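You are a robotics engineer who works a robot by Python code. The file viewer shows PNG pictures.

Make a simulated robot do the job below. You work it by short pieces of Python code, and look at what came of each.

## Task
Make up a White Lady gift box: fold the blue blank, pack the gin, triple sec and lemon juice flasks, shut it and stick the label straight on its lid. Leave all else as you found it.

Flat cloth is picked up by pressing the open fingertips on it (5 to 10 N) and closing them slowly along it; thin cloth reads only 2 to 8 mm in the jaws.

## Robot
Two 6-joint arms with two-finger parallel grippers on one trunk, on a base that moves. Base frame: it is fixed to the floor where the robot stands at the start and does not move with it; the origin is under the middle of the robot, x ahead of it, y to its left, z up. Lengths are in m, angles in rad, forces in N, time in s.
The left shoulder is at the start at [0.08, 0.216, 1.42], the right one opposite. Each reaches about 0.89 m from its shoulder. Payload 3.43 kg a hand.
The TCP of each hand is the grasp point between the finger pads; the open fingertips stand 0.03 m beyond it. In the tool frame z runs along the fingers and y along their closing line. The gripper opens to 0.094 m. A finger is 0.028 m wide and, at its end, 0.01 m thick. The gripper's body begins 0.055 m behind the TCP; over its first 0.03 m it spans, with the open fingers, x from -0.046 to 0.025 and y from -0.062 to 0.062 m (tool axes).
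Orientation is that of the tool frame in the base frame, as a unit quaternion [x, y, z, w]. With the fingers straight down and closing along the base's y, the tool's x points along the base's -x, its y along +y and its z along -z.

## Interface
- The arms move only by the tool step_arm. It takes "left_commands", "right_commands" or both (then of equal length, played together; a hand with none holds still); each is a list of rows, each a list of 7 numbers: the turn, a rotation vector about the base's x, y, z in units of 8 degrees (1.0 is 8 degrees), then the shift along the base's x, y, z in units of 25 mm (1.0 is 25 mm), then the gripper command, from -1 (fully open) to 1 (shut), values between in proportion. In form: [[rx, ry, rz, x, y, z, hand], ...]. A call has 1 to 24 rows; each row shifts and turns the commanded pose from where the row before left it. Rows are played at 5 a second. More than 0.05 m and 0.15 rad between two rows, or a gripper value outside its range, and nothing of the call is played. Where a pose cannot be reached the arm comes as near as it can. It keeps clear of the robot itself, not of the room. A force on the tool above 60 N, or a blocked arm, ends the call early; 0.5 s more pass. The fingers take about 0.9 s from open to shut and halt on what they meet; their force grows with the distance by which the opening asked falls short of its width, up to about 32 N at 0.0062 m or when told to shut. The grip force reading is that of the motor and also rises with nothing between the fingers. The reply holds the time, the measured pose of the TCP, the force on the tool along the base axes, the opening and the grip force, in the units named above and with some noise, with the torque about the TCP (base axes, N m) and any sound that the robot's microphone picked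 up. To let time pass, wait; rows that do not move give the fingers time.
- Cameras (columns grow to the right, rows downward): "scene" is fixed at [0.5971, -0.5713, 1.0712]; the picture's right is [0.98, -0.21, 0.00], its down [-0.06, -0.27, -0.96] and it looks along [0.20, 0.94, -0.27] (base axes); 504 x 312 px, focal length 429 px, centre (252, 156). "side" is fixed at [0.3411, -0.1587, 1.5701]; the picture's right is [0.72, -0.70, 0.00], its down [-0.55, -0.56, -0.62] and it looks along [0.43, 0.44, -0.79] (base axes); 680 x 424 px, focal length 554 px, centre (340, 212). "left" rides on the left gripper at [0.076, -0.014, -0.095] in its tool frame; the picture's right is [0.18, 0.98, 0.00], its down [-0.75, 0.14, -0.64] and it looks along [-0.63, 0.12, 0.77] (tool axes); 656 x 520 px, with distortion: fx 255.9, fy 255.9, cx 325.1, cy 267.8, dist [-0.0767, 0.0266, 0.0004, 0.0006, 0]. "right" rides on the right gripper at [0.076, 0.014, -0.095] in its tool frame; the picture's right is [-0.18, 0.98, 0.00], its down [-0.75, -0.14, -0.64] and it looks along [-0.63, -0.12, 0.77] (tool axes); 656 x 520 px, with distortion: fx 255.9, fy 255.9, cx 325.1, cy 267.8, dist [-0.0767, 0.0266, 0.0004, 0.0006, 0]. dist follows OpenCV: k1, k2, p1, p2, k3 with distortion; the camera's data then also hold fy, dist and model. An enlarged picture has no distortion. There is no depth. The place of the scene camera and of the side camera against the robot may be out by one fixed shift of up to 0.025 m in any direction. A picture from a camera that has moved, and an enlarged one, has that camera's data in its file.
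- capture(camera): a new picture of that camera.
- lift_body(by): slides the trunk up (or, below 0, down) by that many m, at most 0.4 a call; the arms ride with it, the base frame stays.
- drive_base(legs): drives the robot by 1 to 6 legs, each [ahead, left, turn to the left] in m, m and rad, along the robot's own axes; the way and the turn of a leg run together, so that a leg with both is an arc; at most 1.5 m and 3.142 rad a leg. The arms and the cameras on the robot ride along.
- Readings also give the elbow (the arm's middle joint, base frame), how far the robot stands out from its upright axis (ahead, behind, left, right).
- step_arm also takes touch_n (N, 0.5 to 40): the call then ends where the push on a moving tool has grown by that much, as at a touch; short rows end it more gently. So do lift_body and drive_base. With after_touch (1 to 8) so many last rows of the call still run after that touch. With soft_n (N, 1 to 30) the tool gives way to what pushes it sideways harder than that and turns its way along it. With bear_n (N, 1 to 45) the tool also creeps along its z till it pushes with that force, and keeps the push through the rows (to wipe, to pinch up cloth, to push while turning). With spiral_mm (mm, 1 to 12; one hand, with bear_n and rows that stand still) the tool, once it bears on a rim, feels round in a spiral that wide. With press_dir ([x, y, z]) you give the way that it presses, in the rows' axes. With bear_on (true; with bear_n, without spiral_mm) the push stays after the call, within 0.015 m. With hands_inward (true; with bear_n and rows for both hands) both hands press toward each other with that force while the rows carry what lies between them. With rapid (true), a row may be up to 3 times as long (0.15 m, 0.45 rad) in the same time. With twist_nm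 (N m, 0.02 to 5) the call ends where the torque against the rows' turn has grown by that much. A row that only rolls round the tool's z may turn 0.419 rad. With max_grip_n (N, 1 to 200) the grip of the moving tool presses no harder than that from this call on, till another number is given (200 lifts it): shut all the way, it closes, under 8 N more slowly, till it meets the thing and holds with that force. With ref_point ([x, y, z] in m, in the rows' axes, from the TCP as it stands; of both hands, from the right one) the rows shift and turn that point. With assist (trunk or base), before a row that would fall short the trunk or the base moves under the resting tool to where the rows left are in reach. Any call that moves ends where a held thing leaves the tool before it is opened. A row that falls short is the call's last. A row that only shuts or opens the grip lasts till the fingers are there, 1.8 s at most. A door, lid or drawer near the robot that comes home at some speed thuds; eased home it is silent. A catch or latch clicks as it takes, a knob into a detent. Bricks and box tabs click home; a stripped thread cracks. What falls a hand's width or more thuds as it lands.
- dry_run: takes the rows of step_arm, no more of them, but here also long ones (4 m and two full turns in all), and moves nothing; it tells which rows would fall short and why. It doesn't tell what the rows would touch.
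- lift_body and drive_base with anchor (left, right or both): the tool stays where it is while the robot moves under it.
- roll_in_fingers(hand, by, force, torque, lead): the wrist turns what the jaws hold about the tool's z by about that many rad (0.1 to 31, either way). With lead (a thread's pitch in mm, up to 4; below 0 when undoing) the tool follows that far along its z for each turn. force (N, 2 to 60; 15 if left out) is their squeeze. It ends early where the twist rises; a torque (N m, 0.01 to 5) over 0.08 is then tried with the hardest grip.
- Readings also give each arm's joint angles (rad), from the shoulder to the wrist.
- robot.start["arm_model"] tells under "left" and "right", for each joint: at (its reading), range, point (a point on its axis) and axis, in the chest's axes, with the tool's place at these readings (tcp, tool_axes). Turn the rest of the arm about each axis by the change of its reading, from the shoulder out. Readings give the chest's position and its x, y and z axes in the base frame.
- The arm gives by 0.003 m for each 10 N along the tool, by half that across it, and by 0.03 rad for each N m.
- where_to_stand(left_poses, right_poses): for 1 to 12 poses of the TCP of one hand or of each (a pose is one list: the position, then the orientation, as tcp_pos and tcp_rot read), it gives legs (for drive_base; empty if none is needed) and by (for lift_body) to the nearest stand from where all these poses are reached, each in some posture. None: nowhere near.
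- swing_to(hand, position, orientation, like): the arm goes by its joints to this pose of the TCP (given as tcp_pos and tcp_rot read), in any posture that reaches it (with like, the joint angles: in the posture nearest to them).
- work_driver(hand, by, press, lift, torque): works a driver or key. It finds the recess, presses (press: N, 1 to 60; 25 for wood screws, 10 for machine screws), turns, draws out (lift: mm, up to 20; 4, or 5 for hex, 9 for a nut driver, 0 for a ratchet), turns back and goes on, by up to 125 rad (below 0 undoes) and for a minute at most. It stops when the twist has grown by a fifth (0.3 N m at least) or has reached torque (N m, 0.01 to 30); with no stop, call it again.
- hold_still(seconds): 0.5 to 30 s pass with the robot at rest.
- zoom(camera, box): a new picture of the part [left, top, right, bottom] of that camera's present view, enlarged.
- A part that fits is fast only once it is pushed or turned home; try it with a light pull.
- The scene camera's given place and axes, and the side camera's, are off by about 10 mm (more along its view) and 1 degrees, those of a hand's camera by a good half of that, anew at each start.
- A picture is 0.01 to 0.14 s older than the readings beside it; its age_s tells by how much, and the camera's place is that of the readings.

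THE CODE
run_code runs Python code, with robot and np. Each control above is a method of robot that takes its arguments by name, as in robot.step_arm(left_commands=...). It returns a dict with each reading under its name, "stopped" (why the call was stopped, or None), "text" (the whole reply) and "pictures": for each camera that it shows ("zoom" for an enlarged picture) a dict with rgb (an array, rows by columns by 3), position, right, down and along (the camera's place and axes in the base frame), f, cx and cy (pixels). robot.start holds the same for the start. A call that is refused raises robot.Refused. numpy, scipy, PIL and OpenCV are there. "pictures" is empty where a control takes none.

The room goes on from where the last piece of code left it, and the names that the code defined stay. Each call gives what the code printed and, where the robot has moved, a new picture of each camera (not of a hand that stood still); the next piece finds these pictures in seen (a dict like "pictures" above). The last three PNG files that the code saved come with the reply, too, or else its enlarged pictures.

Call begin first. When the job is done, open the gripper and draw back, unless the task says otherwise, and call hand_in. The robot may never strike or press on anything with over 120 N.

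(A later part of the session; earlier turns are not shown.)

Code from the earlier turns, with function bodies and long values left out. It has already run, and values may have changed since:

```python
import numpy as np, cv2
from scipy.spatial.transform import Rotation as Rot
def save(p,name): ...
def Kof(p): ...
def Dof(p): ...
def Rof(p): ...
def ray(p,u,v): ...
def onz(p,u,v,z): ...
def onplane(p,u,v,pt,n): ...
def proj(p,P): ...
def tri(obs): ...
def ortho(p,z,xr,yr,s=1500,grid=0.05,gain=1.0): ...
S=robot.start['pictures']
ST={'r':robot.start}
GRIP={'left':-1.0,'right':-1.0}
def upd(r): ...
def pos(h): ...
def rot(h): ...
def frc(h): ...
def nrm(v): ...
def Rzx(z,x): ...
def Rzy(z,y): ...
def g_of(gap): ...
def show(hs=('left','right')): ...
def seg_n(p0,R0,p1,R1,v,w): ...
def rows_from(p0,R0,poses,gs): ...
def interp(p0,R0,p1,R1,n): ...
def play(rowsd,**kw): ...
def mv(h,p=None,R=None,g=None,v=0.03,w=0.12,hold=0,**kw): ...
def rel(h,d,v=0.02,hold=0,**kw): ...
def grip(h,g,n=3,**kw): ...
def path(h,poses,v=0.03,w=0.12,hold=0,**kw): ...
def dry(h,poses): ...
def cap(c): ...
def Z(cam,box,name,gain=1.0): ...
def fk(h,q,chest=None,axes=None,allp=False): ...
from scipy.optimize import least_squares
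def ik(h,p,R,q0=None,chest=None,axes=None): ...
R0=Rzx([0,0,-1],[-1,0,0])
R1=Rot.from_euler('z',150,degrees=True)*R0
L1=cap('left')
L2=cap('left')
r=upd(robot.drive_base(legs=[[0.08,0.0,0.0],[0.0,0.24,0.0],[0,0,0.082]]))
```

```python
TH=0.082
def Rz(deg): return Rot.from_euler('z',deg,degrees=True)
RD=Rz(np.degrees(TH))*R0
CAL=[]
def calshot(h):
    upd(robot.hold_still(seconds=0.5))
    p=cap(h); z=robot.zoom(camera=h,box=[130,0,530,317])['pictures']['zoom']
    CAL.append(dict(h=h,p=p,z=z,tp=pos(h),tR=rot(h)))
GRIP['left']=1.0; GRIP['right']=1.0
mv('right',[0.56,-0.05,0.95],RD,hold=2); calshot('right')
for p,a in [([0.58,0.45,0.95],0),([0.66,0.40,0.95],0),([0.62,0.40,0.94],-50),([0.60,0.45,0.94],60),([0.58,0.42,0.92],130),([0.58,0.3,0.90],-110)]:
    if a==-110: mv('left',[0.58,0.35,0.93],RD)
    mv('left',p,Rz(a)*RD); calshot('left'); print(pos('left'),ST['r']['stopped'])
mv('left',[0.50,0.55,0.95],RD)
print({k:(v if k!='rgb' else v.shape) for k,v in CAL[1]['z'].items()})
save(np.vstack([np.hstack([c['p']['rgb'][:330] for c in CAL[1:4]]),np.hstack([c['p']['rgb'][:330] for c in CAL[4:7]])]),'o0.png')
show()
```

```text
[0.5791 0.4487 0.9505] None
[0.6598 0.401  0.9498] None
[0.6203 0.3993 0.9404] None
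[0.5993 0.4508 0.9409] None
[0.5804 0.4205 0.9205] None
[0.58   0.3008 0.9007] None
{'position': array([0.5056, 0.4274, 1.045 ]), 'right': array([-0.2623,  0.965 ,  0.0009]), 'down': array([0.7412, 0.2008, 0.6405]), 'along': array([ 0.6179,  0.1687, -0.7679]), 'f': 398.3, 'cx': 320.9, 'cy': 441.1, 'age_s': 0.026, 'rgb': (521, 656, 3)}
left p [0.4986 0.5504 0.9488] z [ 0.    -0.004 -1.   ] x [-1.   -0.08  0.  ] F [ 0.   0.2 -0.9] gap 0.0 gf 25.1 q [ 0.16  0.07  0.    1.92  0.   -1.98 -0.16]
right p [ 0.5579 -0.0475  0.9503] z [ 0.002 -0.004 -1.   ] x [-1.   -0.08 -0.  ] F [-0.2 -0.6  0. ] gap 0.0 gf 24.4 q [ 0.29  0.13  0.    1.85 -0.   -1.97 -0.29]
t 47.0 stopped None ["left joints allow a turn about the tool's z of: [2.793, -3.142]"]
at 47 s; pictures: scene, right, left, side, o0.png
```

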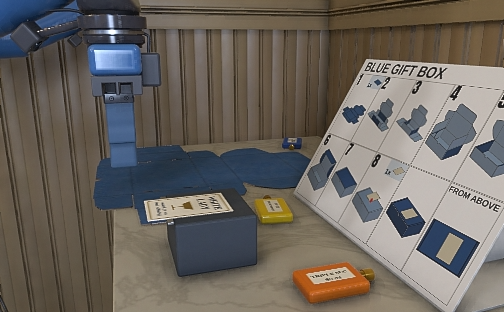

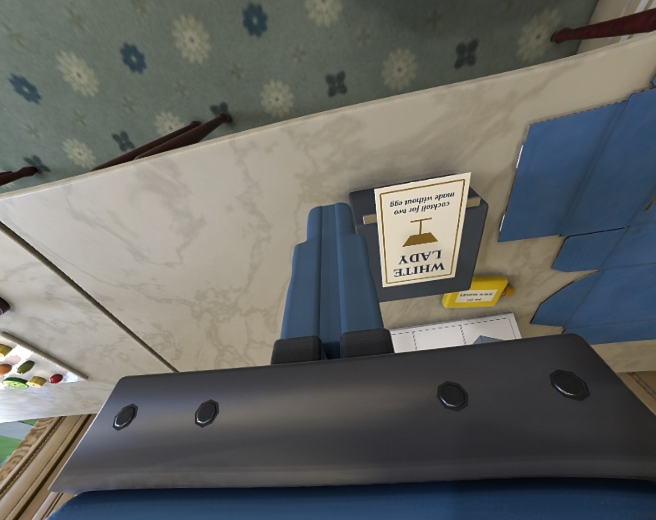

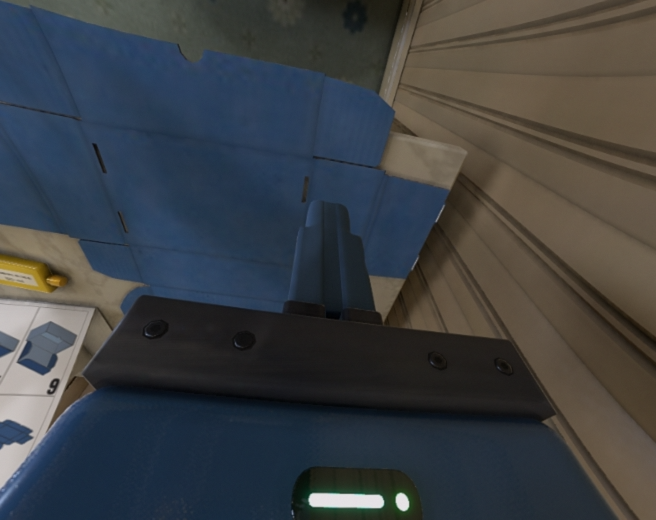

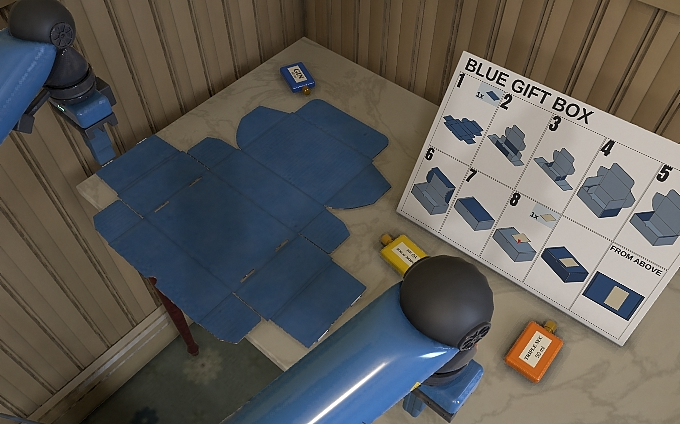

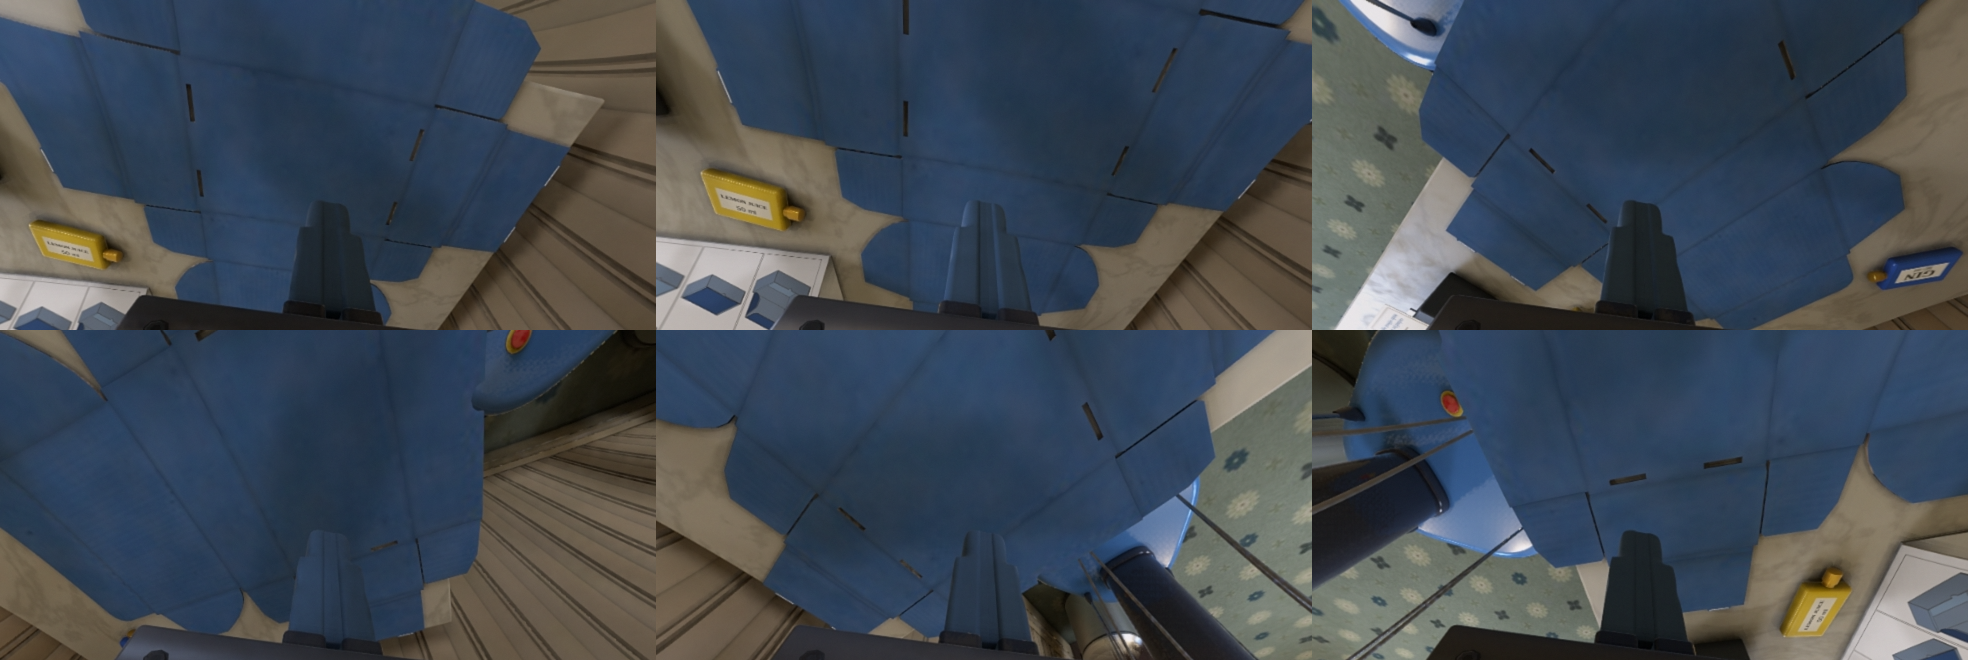

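```python
mv('left',[0.44,0.60,0.93],RD); show(['left'])
for p,a in [([0.58,0.33,0.95],0),([0.62,0.36,0.93],-50),([0.60,0.42,0.94],50),([0.58,0.38,0.92],120),([0.60,0.33,0.90],-110)]:
    if a==-110: mv('right',[0.58,0.33,0.93],RD)
    mv('right',p,Rz(a)*RD); calshot('right'); print(pos('right'),ST['r']['stopped'])
mv('right',[0.60,0.40,0.90],RD)
mv('right',[0.60,0.40,0.805],RD)
r=rel('right',[0,0,-0.04],v=0.003,touch_n=3); show(['right'])
upd(robot.hold_still(seconds=1)); show(['right'])
```

```text
left p [0.4406 0.5985 0.9297] z [ 0.004  0.006 -1.   ] x [-1.   -0.09 -0.  ] F [-0.8 -0.4 -0.7] gap 0.0 gf 24.7 q [ 0.35 -0.06  0.    2.   -0.   -1.94 -0.34]
t 48.0 stopped None ["left joints allow a turn about the tool's z of: [2.618, -3.316]"]
[0.5814 0.3303 0.9509] None
[0.6203 0.3578 0.9307] None
[0.5984 0.4193 0.9394] None
[0.5796 0.3792 0.9197] None
[0.6005 0.3307 0.8986] None
right p [0.5982 0.398  0.8197] z [ 0.002  0.002 -1.   ] x [-1.   -0.08 -0.  ] F [-0.1 -0.8 -0.2] gap 0.0 gf 24.5 q [-0.64  0.87  0.    0.19  0.   -1.05  0.63]
t 74.8 stopped None ['right hand out of reach, approached as far as the arm can: row 2 (row 2: the arm is stretched; short by 0.004 m and 0.0 rad)', "right joints allow a turn about the tool's z of: [2.269, -3.665]"]
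right p [0.5985 0.3985 0.8192] z [ 0.002  0.002 -1.   ] x [-1.   -0.08 -0.  ] F [-1.   0.1 -0.4] gap 0.0 gf 24.8 q [-0.64  0.87  0.    0.19  0.   -1.05  0.63]
t 75.8 stopped None []
at 76 s; pictures: scene, right, left, side, 077_zoom.png, 081_zoom.png, 086_zoom.png
```

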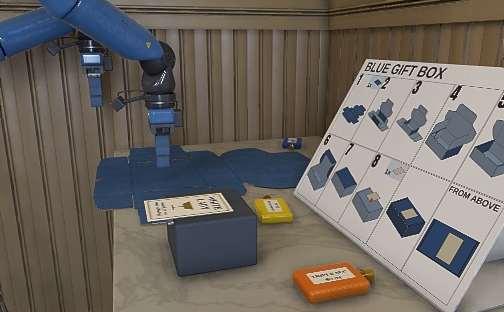

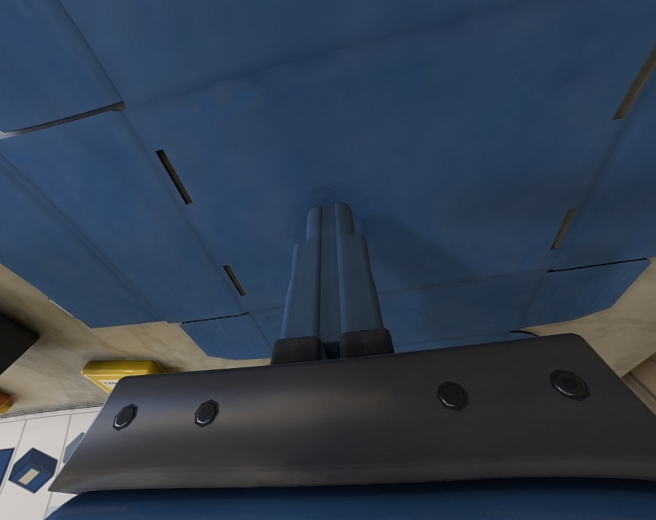

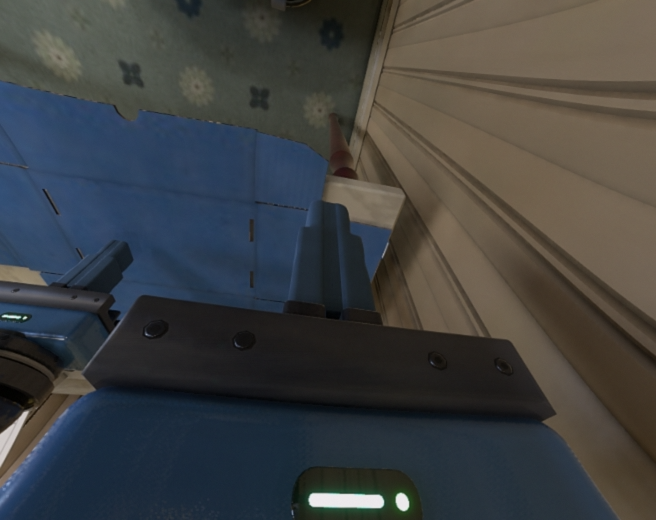

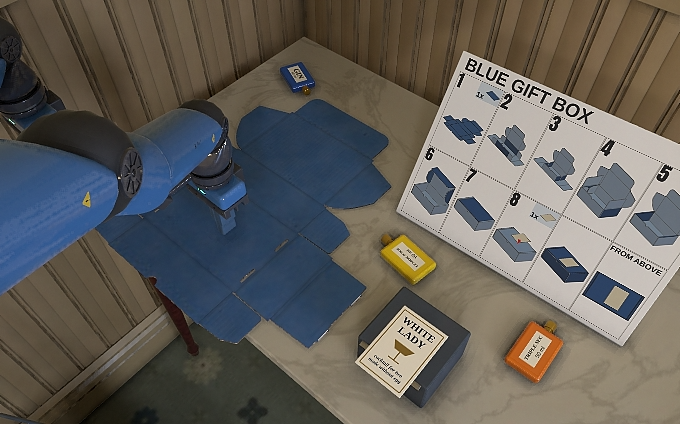

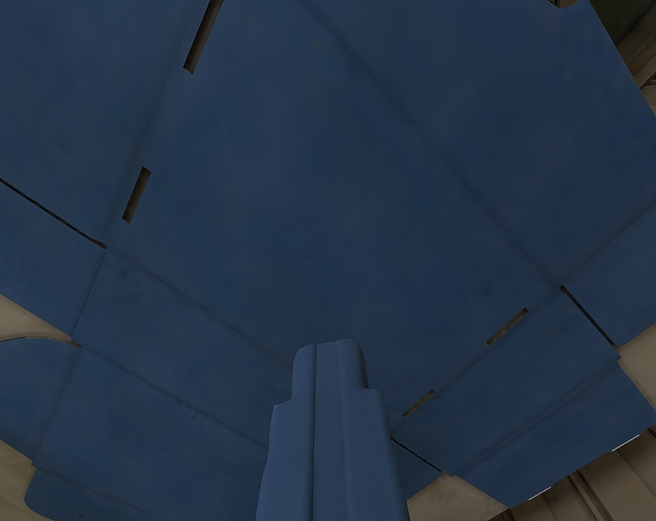

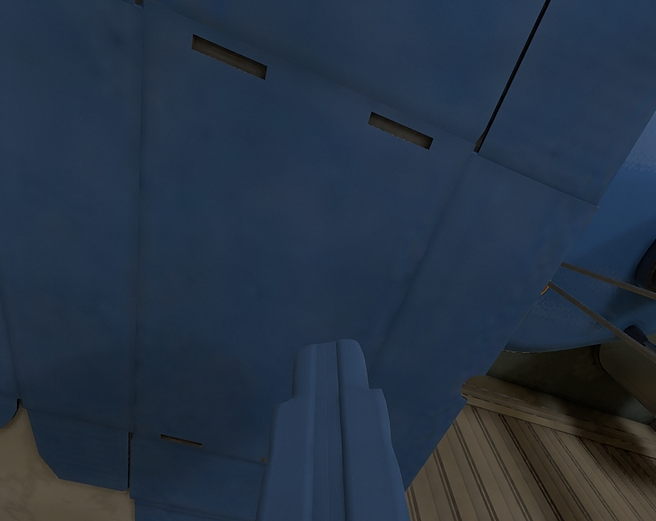

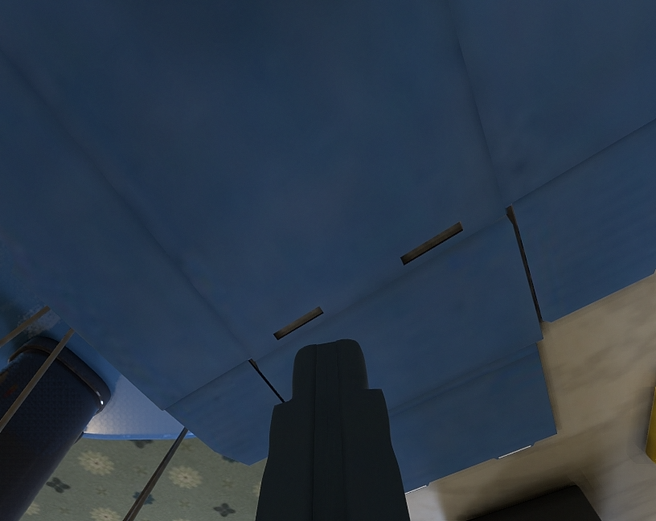

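```python
r=upd(robot.lift_body(by=-0.10,anchor='right')); show()
mv('right',[0.60,0.40,0.80],RD)
r=rel('right',[0,0,-0.036],v=0.002,touch_n=3); show(['right'])
upd(robot.hold_still(seconds=1)); show(['right'])
```

```text
left p [0.4408 0.6    0.9251] z [-0.     0.006 -1.   ] x [-1.   -0.09 -0.  ] F [-0.6  0.5 -0.2] gap 0.0 gf 24.7 q [ 0.35 -0.06  0.    1.99 -0.01 -1.93 -0.34]
right p [0.599  0.3988 0.8189] z [ 0.002  0.002 -1.   ] x [-1.   -0.08 -0.  ] F [-0.1  0.1  0.6] gap 0.0 gf 24.5 q [-0.64  0.94  0.    0.04  0.   -0.98  0.63]
t 76.9 stopped None ['right hand out of reach, approached as far as the arm can: row 1']
right p [0.5968 0.3961 0.8114] z [ 0.002 -0.002 -1.   ] x [-1.   -0.08 -0.  ] F [-0.1 -0.8  0. ] gap 0.0 gf 24.7 q [-0.64  0.85  0.    0.21 -0.   -1.06  0.64]
t 78.4 stopped None ['right hand out of reach, approached as far as the arm can: row 3 (row 3: the arm is stretched; short by 0.004 m and 0.0 rad)', "right joints allow a turn about the tool's z of: [2.269, -3.665]"]
right p [0.5967 0.3959 0.8112] z [ 0.002 -0.002 -1.   ] x [-1.   -0.08 -0.  ] F [-0.4 -0.1  0.7] gap 0.0 gf 25.1 q [-0.64  0.85  0.    0.21 -0.   -1.06  0.64]
t 79.4 stopped None []
at 79 s; pictures: scene, right, left, side
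```

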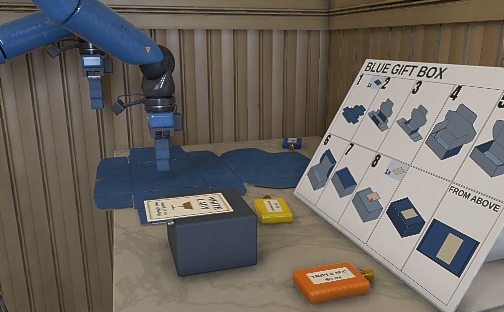

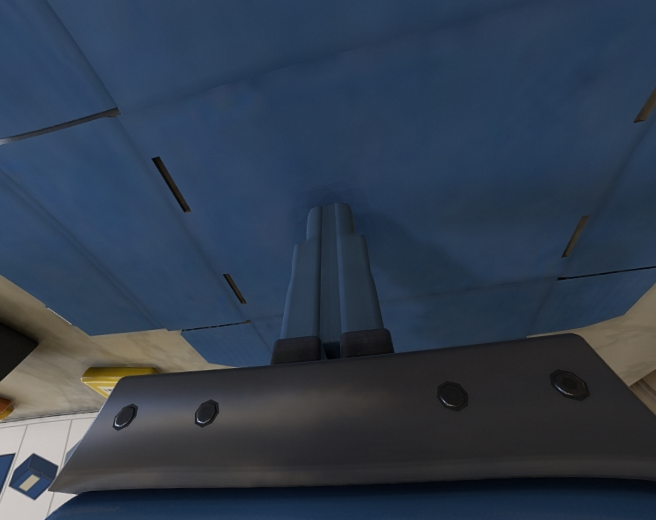

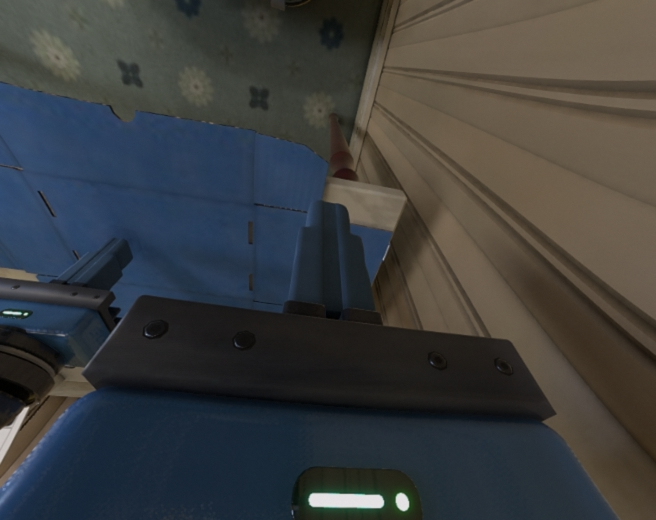

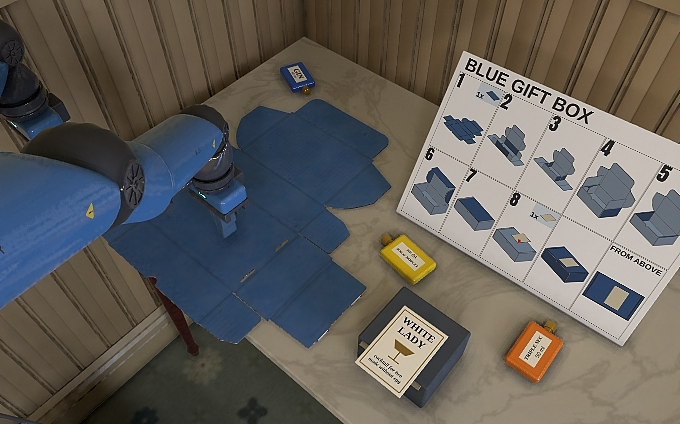

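```python
mv('right',[0.58,0.38,0.93],RD)
print(ST['r']['chest position'])
r=upd(robot.lift_body(by=-0.10)); show(); print(ST['r']['chest position'])
mv('right',[0.60,0.40,0.80],RD)
r=rel('right',[0,0,-0.036],v=0.002,touch_n=3); show(['right'])
upd(robot.hold_still(seconds=1)); show(['right'])
```

```text
[0.0815, 0.2399, 1.4139]
left p [0.4404 0.5975 0.8246] z [-0.     0.006 -1.   ] x [-1.   -0.09 -0.  ] F [ 0.1  0.4 -1.1] gap 0.0 gf 24.8 q [ 0.35 -0.06  0.    1.99 -0.01 -1.93 -0.34]
right p [0.5816 0.3792 0.8308] z [ 0.002 -0.002 -1.   ] x [-1.   -0.08 -0.  ] F [ 0.2 -0.4 -0.6] gap 0.0 gf 23.9 q [-0.63  0.53  0.    1.21 -0.   -1.74  0.63]
t 82.9 stopped None []
[0.0801, 0.2398, 1.3162]
STOP: stopped in row 5 (right hand): the force on the tool changed by as much as was asked; the commanded pose now lies on the row's line, as far along as the tool got
right p [0.6004 0.402  0.7933] z [-0.008 -0.    -1.   ] x [-1.   -0.09  0.01] F [1.  0.  0.8] gap 0.0 gf 24.4 q [-0.64  0.64  0.    0.89  0.   -1.54  0.63]
t 85.4 stopped stopped in row 5 (right hand): the force on the tool changed by as much as was asked; the commanded pose now lies on the row's line, as far along as the tool got ["right joints allow a turn about the tool's z of: [2.269, -3.491]", "stopped in row 5 (right hand): the force on the tool changed by as much as was asked; the commanded pose now lies on the row's line, as far along as the tool got"]
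right p [0.6004 0.402  0.7933] z [-0.008 -0.    -1.   ] x [-1.   -0.09  0.01] F [ 0.8 -0.2  1.5] gap 0.0 gf 24.1 q [-0.64  0.64  0.    0.89  0.   -1.54  0.63]
t 86.4 stopped None []
at 86 s; pictures: scene, right, left, side
```

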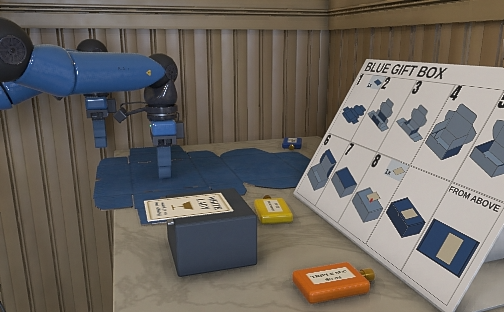

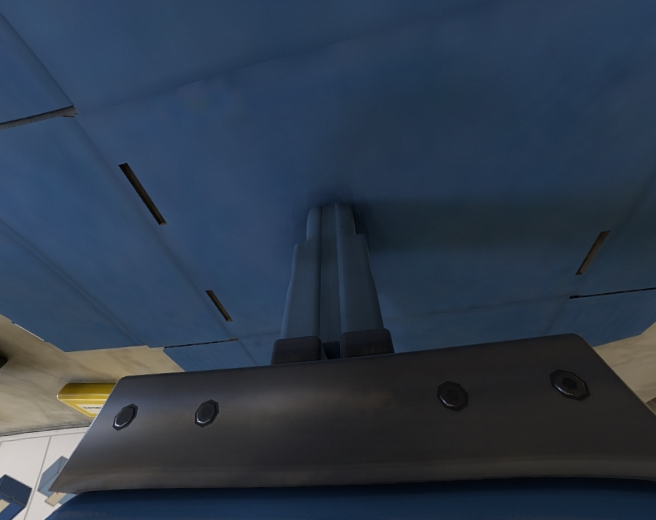

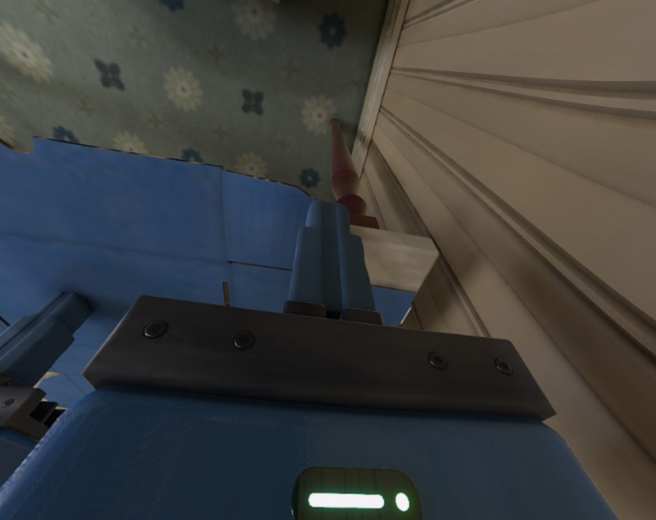

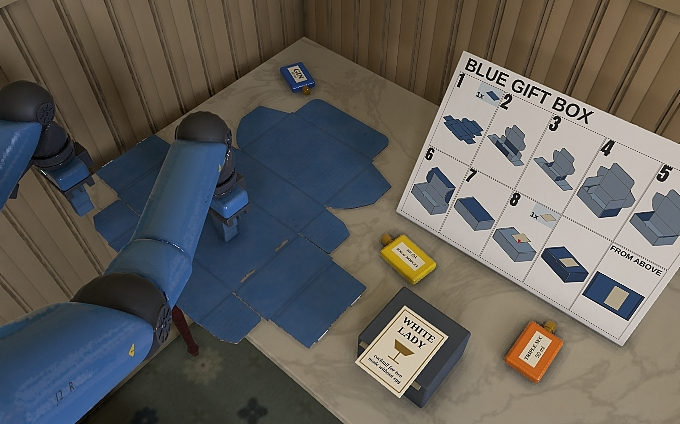

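```python
rel('right',[0,0,-0.001],hold=3); show(['right'])
rel('right',[0,0,-0.001],hold=3); show(['right'])
rel('right',[0,0,0.03],hold=1)
ims=[ortho(c['p'],0.763,(0.42,0.78),(0.2,0.66),s=1000,gain=1.6) for c in CAL[1:]]
ims.append(ortho(S['side'],0.763,(0.42,0.78),(0.2,0.66),s=1000,gain=1.6))
save(np.vstack([np.hstack(ims[i:i+4]) for i in (0,4,8)]),'o0.png')
```

```text
right p [0.5998 0.4    0.7927] z [-0.01  -0.002 -1.   ] x [-1.   -0.09  0.01] F [-0.5 -1.2  2.7] gap 0.0 gf 24.2 q [-0.64  0.64  0.    0.89  0.   -1.54  0.63]
t 87.3 stopped None ["right joints allow a turn about the tool's z of: [2.269, -3.491]"]
right p [0.5998 0.4    0.7926] z [-0.008 -0.    -1.   ] x [-1.   -0.09  0.01] F [-0.1 -0.3  3.6] gap 0.0 gf 24.5 q [-0.64  0.64  0.    0.9   0.   -1.54  0.63]
t 88.2 stopped None ["right joints allow a turn about the tool's z of: [2.269, -3.491]"]
at 89 s; pictures: scene, right, side, o0.png
```

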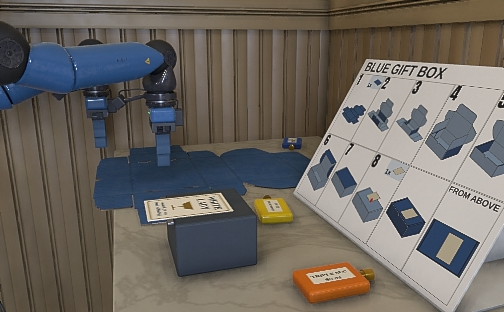

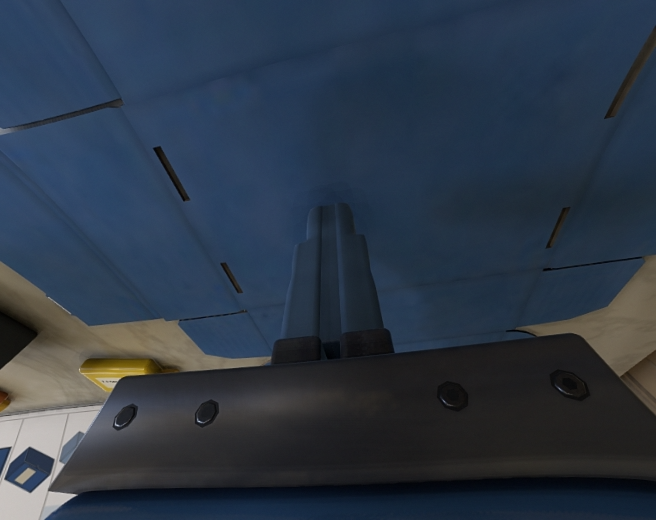

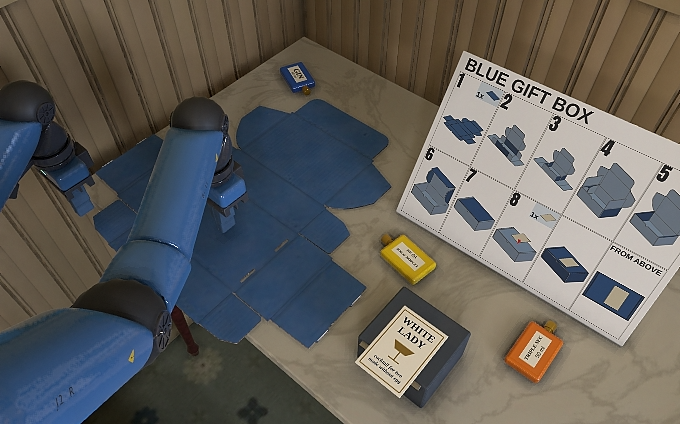

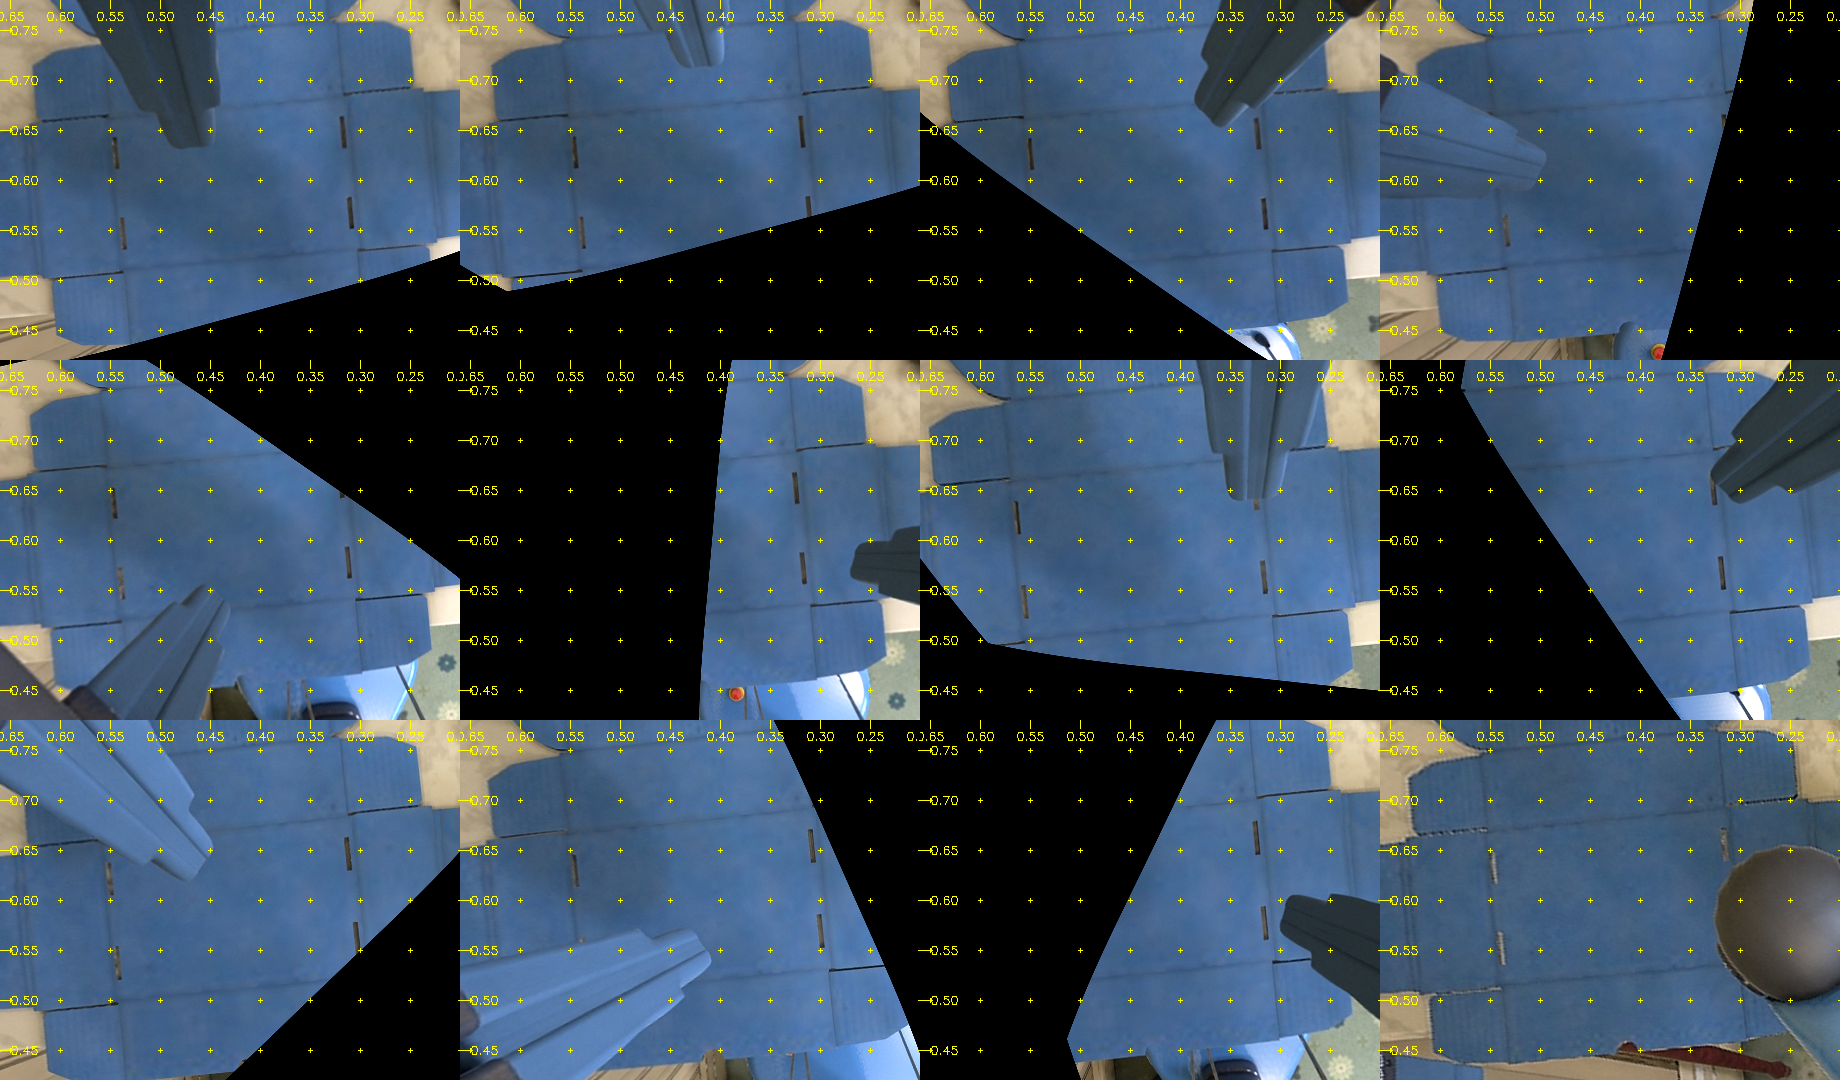

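```python
calshot('right'); calshot('left')
ZB=0.763
nom=np.array([[0.547,0.538],[0.627,0.545],[0.567,0.311],[0.648,0.318]])
def slots(p,tol=0.022):
    s=3000; xr=(0.48,0.72); yr=(0.27,0.60)
    im=ortho(p,ZB,xr,yr,s=s,grid=0).astype(float)
    b=(im[...,2]-im[...,0])/(im[...,2]+im[...,0]+8)
    b=cv2.GaussianBlur(b,(0,0),1.0)
    med=np.median(b[im.sum(2)>20])
    m=((b<med*0.55)&(im.sum(2)>5)).astype(np.uint8)
    n,lab,st,cen=cv2.connectedComponentsWithStats(m)
    out={}
    for i in range(1,n):
        rr,cc=np.nonzero(lab==i); X=xr[1]-rr/s; Y=yr[1]-cc/s
        L=X.max()-X.min(); Wd=Y.max()-Y.min()
        if not(0.029<L<0.038 and Wd<0.012): continue
        c=np.array([(X.max()+X.min())/2,Y.mean()]); d=np.linalg.norm(nom-c,axis=1); k=d.argmin()
        if d[k]<tol: out[k]=proj(p,[c[0],c[1],ZB])[0]
    return out
OBS=[]
for i,c in enumerate(CAL):
    for key in ('p','z'):
        o=slots(c[key]); print(i,c['h'],key,{k:onz(c[key],*v,ZB)[:2].round(4).tolist() for k,v in o.items()})
        for k,v in o.items(): OBS.append((c['h'],c[key],k,v))
```

```text
0 right p {}
numpy/_core/fromnumeric.py:3860: RuntimeWarning: Mean of empty slice.
  return _methods._mean(a, axis=axis, dtype=dtype,
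numpy/_core/_methods.py:144: RuntimeWarning: invalid value encountered in scalar divide
  ret = ret.dtype.type(ret / rcount)
0 right z {}
1 left p {np.int64(3): [0.6475, 0.3171], np.int64(1): [0.6263, 0.545], np.int64(2): [0.5682, 0.31], np.int64(0): [0.5468, 0.5377]}
1 left z {np.int64(3): [0.6483, 0.3176], np.int64(1): [0.6272, 0.5453], np.int64(2): [0.568, 0.3104], np.int64(0): [0.547, 0.5379]}
2 left p {np.int64(3): [0.6489, 0.3186], np.int64(1): [0.6285, 0.546], np.int64(0): [0.5478, 0.5387]}
2 left z {np.int64(3): [0.649, 0.3189], np.int64(1): [0.6282, 0.5461], np.int64(0): [0.5478, 0.5387]}
3 left p {np.int64(3): [0.6473, 0.3231], np.int64(1): [0.6265, 0.5502], np.int64(2): [0.5677, 0.3158]}
3 left z {np.int64(3): [0.6475, 0.3233], np.int64(1): [0.6267, 0.5501], np.int64(2): [0.5668, 0.316]}
4 left p {np.int64(0): [0.5503, 0.5343]}
4 left z {np.int64(0): [0.5498, 0.5344]}
5 left p {np.int64(1): [0.6373, 0.5471], np.int64(2): [0.5781, 0.3123], np.int64(0): [0.5571, 0.5395]}
5 left z {np.int64(1): [0.6371, 0.5469], np.int64(2): [0.578, 0.3122], np.int64(0): [0.5568, 0.5393]}
6 left p {np.int64(3): [0.6528, 0.3247], np.int64(2): [0.5723, 0.3173]}
6 left z {np.int64(3): [0.6526, 0.3246], np.int64(2): [0.5725, 0.3172]}
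7 right p {np.int64(1): [0.6226, 0.5639], np.int64(2): [0.5637, 0.3165], np.int64(0): [0.5387, 0.5559]}
7 right z {np.int64(2): [0.5635, 0.3168]}
8 right p {np.int64(2): [0.5676, 0.3188]}
8 right z {np.int64(2): [0.5678, 0.3189]}
9 right p {np.int64(3): [0.647, 0.3125], np.int64(1): [0.6218, 0.5511], np.int64(2): [0.5622, 0.3038], np.int64(0): [0.5375, 0.5431]}
9 right z {np.int64(3): [0.6468, 0.3128], np.int64(1): [0.6218, 0.5513], np.int64(2): [0.5623, 0.3041], np.int64(0): [0.5375, 0.5434]}
10 right p {np.int64(3): [0.6548, 0.3088], np.int64(1): [0.6301, 0.5462], np.int64(2): [0.5698, 0.3001]}
10 right z {np.int64(3): [0.6547, 0.3089], np.int64(1): [0.6296, 0.5463], np.int64(2): [0.5693, 0.3002]}
11 right p {np.int64(3): [0.663, 0.3244], np.int64(2): [0.5777, 0.3161]}
11 right z {np.int64(3): [0.6632, 0.3242], np.int64(2): [0.5778, 0.316]}
12 right p {np.int64(3): [0.653, 0.3191], np.int64(1): [0.6287, 0.566], np.int64(2): [0.5668, 0.3094], np.int64(0): [0.542, 0.5585]}
12 right z {np.int64(3): [0.6532, 0.3192], np.int64(2): [0.5668, 0.3094]}
13 left p {}
13 left z {}
at 90 s; pictures: scene, side, 109_zoom.png, 112_zoom.png
```

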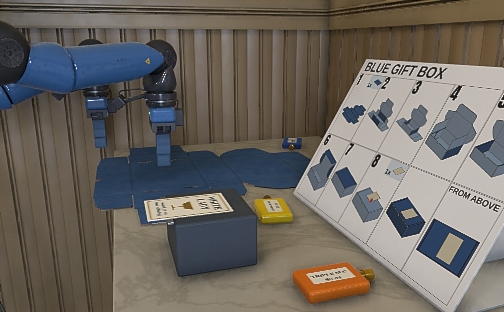

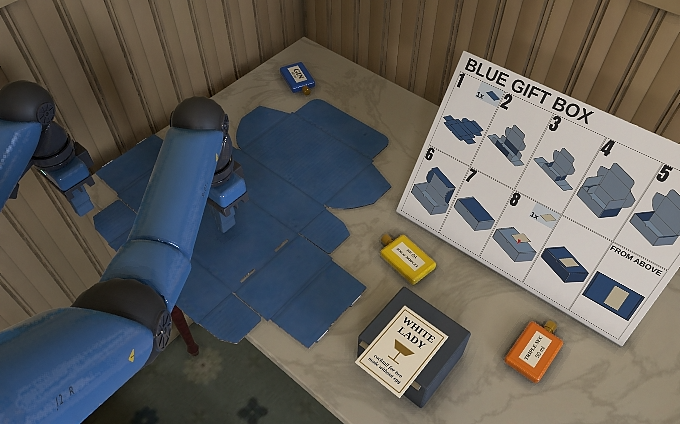

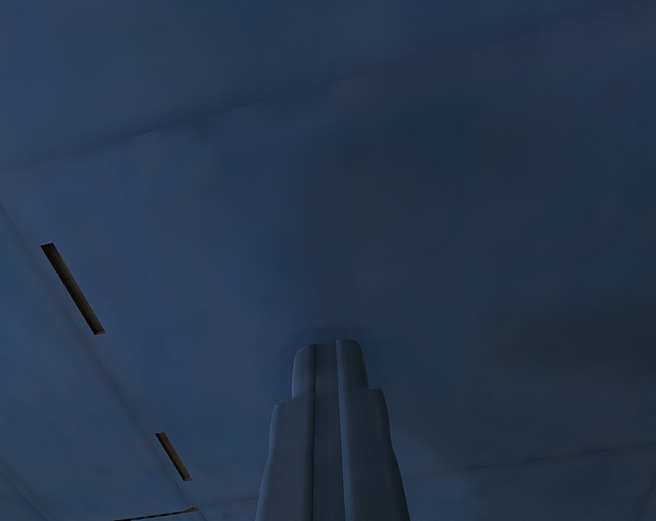

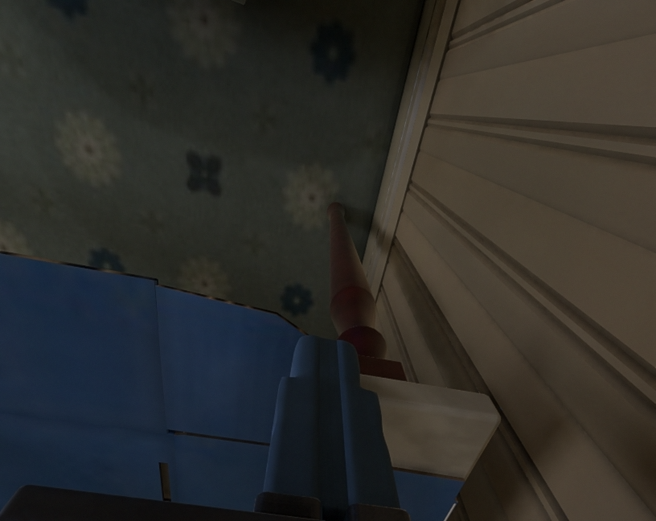

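```python
def corr(p,d):
    q=dict(p); R=Rof(p)
    q['position']=np.array(p['position'])+R.T@d[:3]
    R2=Rot.from_rotvec(d[3:6]).as_matrix().T@R
    q['right'],q['down'],q['along']=R2
    return q
def res(x):
    dl,dr=x[:6],x[6:12]; P=x[12:20].reshape(4,2); out=[]
    for h,p,k,v in OBS:
        q=corr(p,dl if h=='left' else dr)
        out+=list((onz(q,*v,ZB)[:2]-P[k])/0.0005)
    out+=list(x[0:3]/0.006)+list(x[3:6]/0.012)+list(x[6:9]/0.006)+list(x[9:12]/0.012)
    return np.array(out)
s=least_squares(res,np.r_[np.zeros(12),nom.ravel()],loss='soft_l1')
print(s.x[:6],s.x[6:12]); SL=s.x[12:].reshape(4,2); print(SL); print(np.sqrt(np.mean(res(s.x)[:-12]**2))*0.5,'mm')
print(np.sqrt(np.diag(np.linalg.inv(s.jac.T@s.jac))))
DC={'left':s.x[:6],'right':s.x[6:12]}
d=(SL[1]-SL[0]+SL[3]-SL[2])/2; e=(SL[0]-SL[2]+SL[1]-SL[3])/2
print(np.degrees(np.arctan2(d[1],d[0])),np.degrees(np.arctan2(-e[0],e[1])),np.linalg.norm(d),np.linalg.norm(e),SL.mean(0))
```

```text
[-0.0014  0.0048  0.0007 -0.001   0.0123 -0.0035] [-0.0035 -0.0029  0.0137 -0.0189 -0.003   0.0021]
[[0.5496 0.5416]
 [0.6307 0.55  ]
 [0.5723 0.3122]
 [0.6535 0.3202]]
0.7105927282308034 mm
[0.0012 0.0011 0.0007 0.0039 0.0035 0.003  0.0005 0.0005 0.0005 0.0021 0.0024 0.0023 0.0005 0.0004 0.0005 0.0005 0.0002 0.0002 0.0003 0.0003]
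5.801296586196222 5.651741481096571 0.0815213397967324 0.23072484253774175 [0.6015 0.431 ]
at 90 s; pictures: none, as the robot has not moved
```

```python
lib3=r'''
def corr(p,d):
    q=dict(p); R=Rof(p)
    q['position']=np.array(p['position'])+R.T@d[:3]
    R2=Rot.from_rotvec(d[3:6]).as_matrix().T@R
    q['right'],q['down'],q['along']=R2
    return q
def C(c,p): return corr(p,DC[c]) if c in DC else p
def cap(c): return C(c,robot.capture(camera=c)['pictures'][c])
def Z(cam,box,name=None,gain=1.0):
    p=robot.zoom(camera=cam,box=[int(b) for b in box])['pictures']['zoom']
    if name: save(np.clip(p['rgb'].astype(float)*gain,0,255).astype(np.uint8),name)
    return C(cam,p)
def Rz(deg): return Rot.from_euler('z',deg,degrees=True)
def B(u,v=None,w=None):
    a=np.array([u,v,w],float) if v is not None else np.array(u,float)
    return Rz(BX[2]).apply(a)+np.array([BX[0],BX[1],ZB])
def Bd(u,v=None,w=None):
    a=np.array([u,v,w],float) if v is not None else np.array(u,float)
    return Rz(BX[2]).apply(a)
def iB(P): return Rz(-BX[2]).apply(np.array(P,float)-np.array([BX[0],BX[1],ZB]))
def orthoB(p,w,ur,vr,s=2000,grid=0.02,gain=1.5):
    H=int((ur[1]-ur[0])*s);W=int((vr[1]-vr[0])*s)
    X=ur[1]-(np.arange(H))/s;Y=vr[1]-(np.arange(W))/s
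    XX,YY=np.meshgrid(X,Y,indexing='ij')
    uv=proj(p,B(np.stack([XX.ravel(),YY.ravel(),np.full(XX.size,w)],1))).astype(np.float32)
    im=cv2.remap(p['rgb'],uv[:,0].reshape(H,W),uv[:,1].reshape(H,W),cv2.INTER_CUBIC)
    im=np.clip(im.astype(float)*gain,0,255).astype(np.uint8).copy()
    if grid:
        for x in np.arange(np.ceil(ur[0]/grid)*grid,ur[1],grid):
            r=int(round((ur[1]-x)*s)); cv2.putText(im,'%d'%round(x*1000),(2,r+4),0,0.35,(255,255,0),1)
            for y in np.arange(np.ceil(vr[0]/grid)*grid,vr[1],grid):
                c=int(round((vr[1]-y)*s)); cv2.drawMarker(im,(c,r),(255,255,0),cv2.MARKER_CROSS,3,1)
        for y in np.arange(np.ceil(vr[0]/grid)*grid,vr[1],grid):
            c=int(round((vr[1]-y)*s)); cv2.putText(im,'%d'%round(y*1000),(c-12,12),0,0.35,(255,255,0),1)
    return im
'''
open('lib3.py','w').write(lib3); exec(lib3)
BX=[0.6015,0.431,5.68]
def stack_med(views,ur,vr,s):
    ims=[]
    for c,key in views:
        p=C(c['h'],c[key]); q=dict(p); m=p['rgb'].copy()
        if key=='p':
            m[290:]=0; m[195:,270:395]=0
        else:
            m[335:,250:415]=0
        q['rgb']=m
        im=orthoB(q,0,ur,vr,s=s,grid=0,gain=1).astype(float)
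        mk=cv2.erode((im.sum(2)>3).astype(np.uint8),np.ones((15,15)))
        im[mk==0]=np.nan; ims.append(im)
    return np.nan_to_num(np.nanmean(ims,0))
save(orthoB(C('left',CAL[1]['p']),0,(-0.18,0.25),(-0.32,0.32),s=2500,gain=1.8),'o0.png')
save(orthoB(C('left',CAL[4]['p']),0,(-0.18,0.42),(-0.1,0.32),s=2000,gain=1.8),'o1.png')
```

```text
at 90 s; pictures: o0.png, o1.png
```

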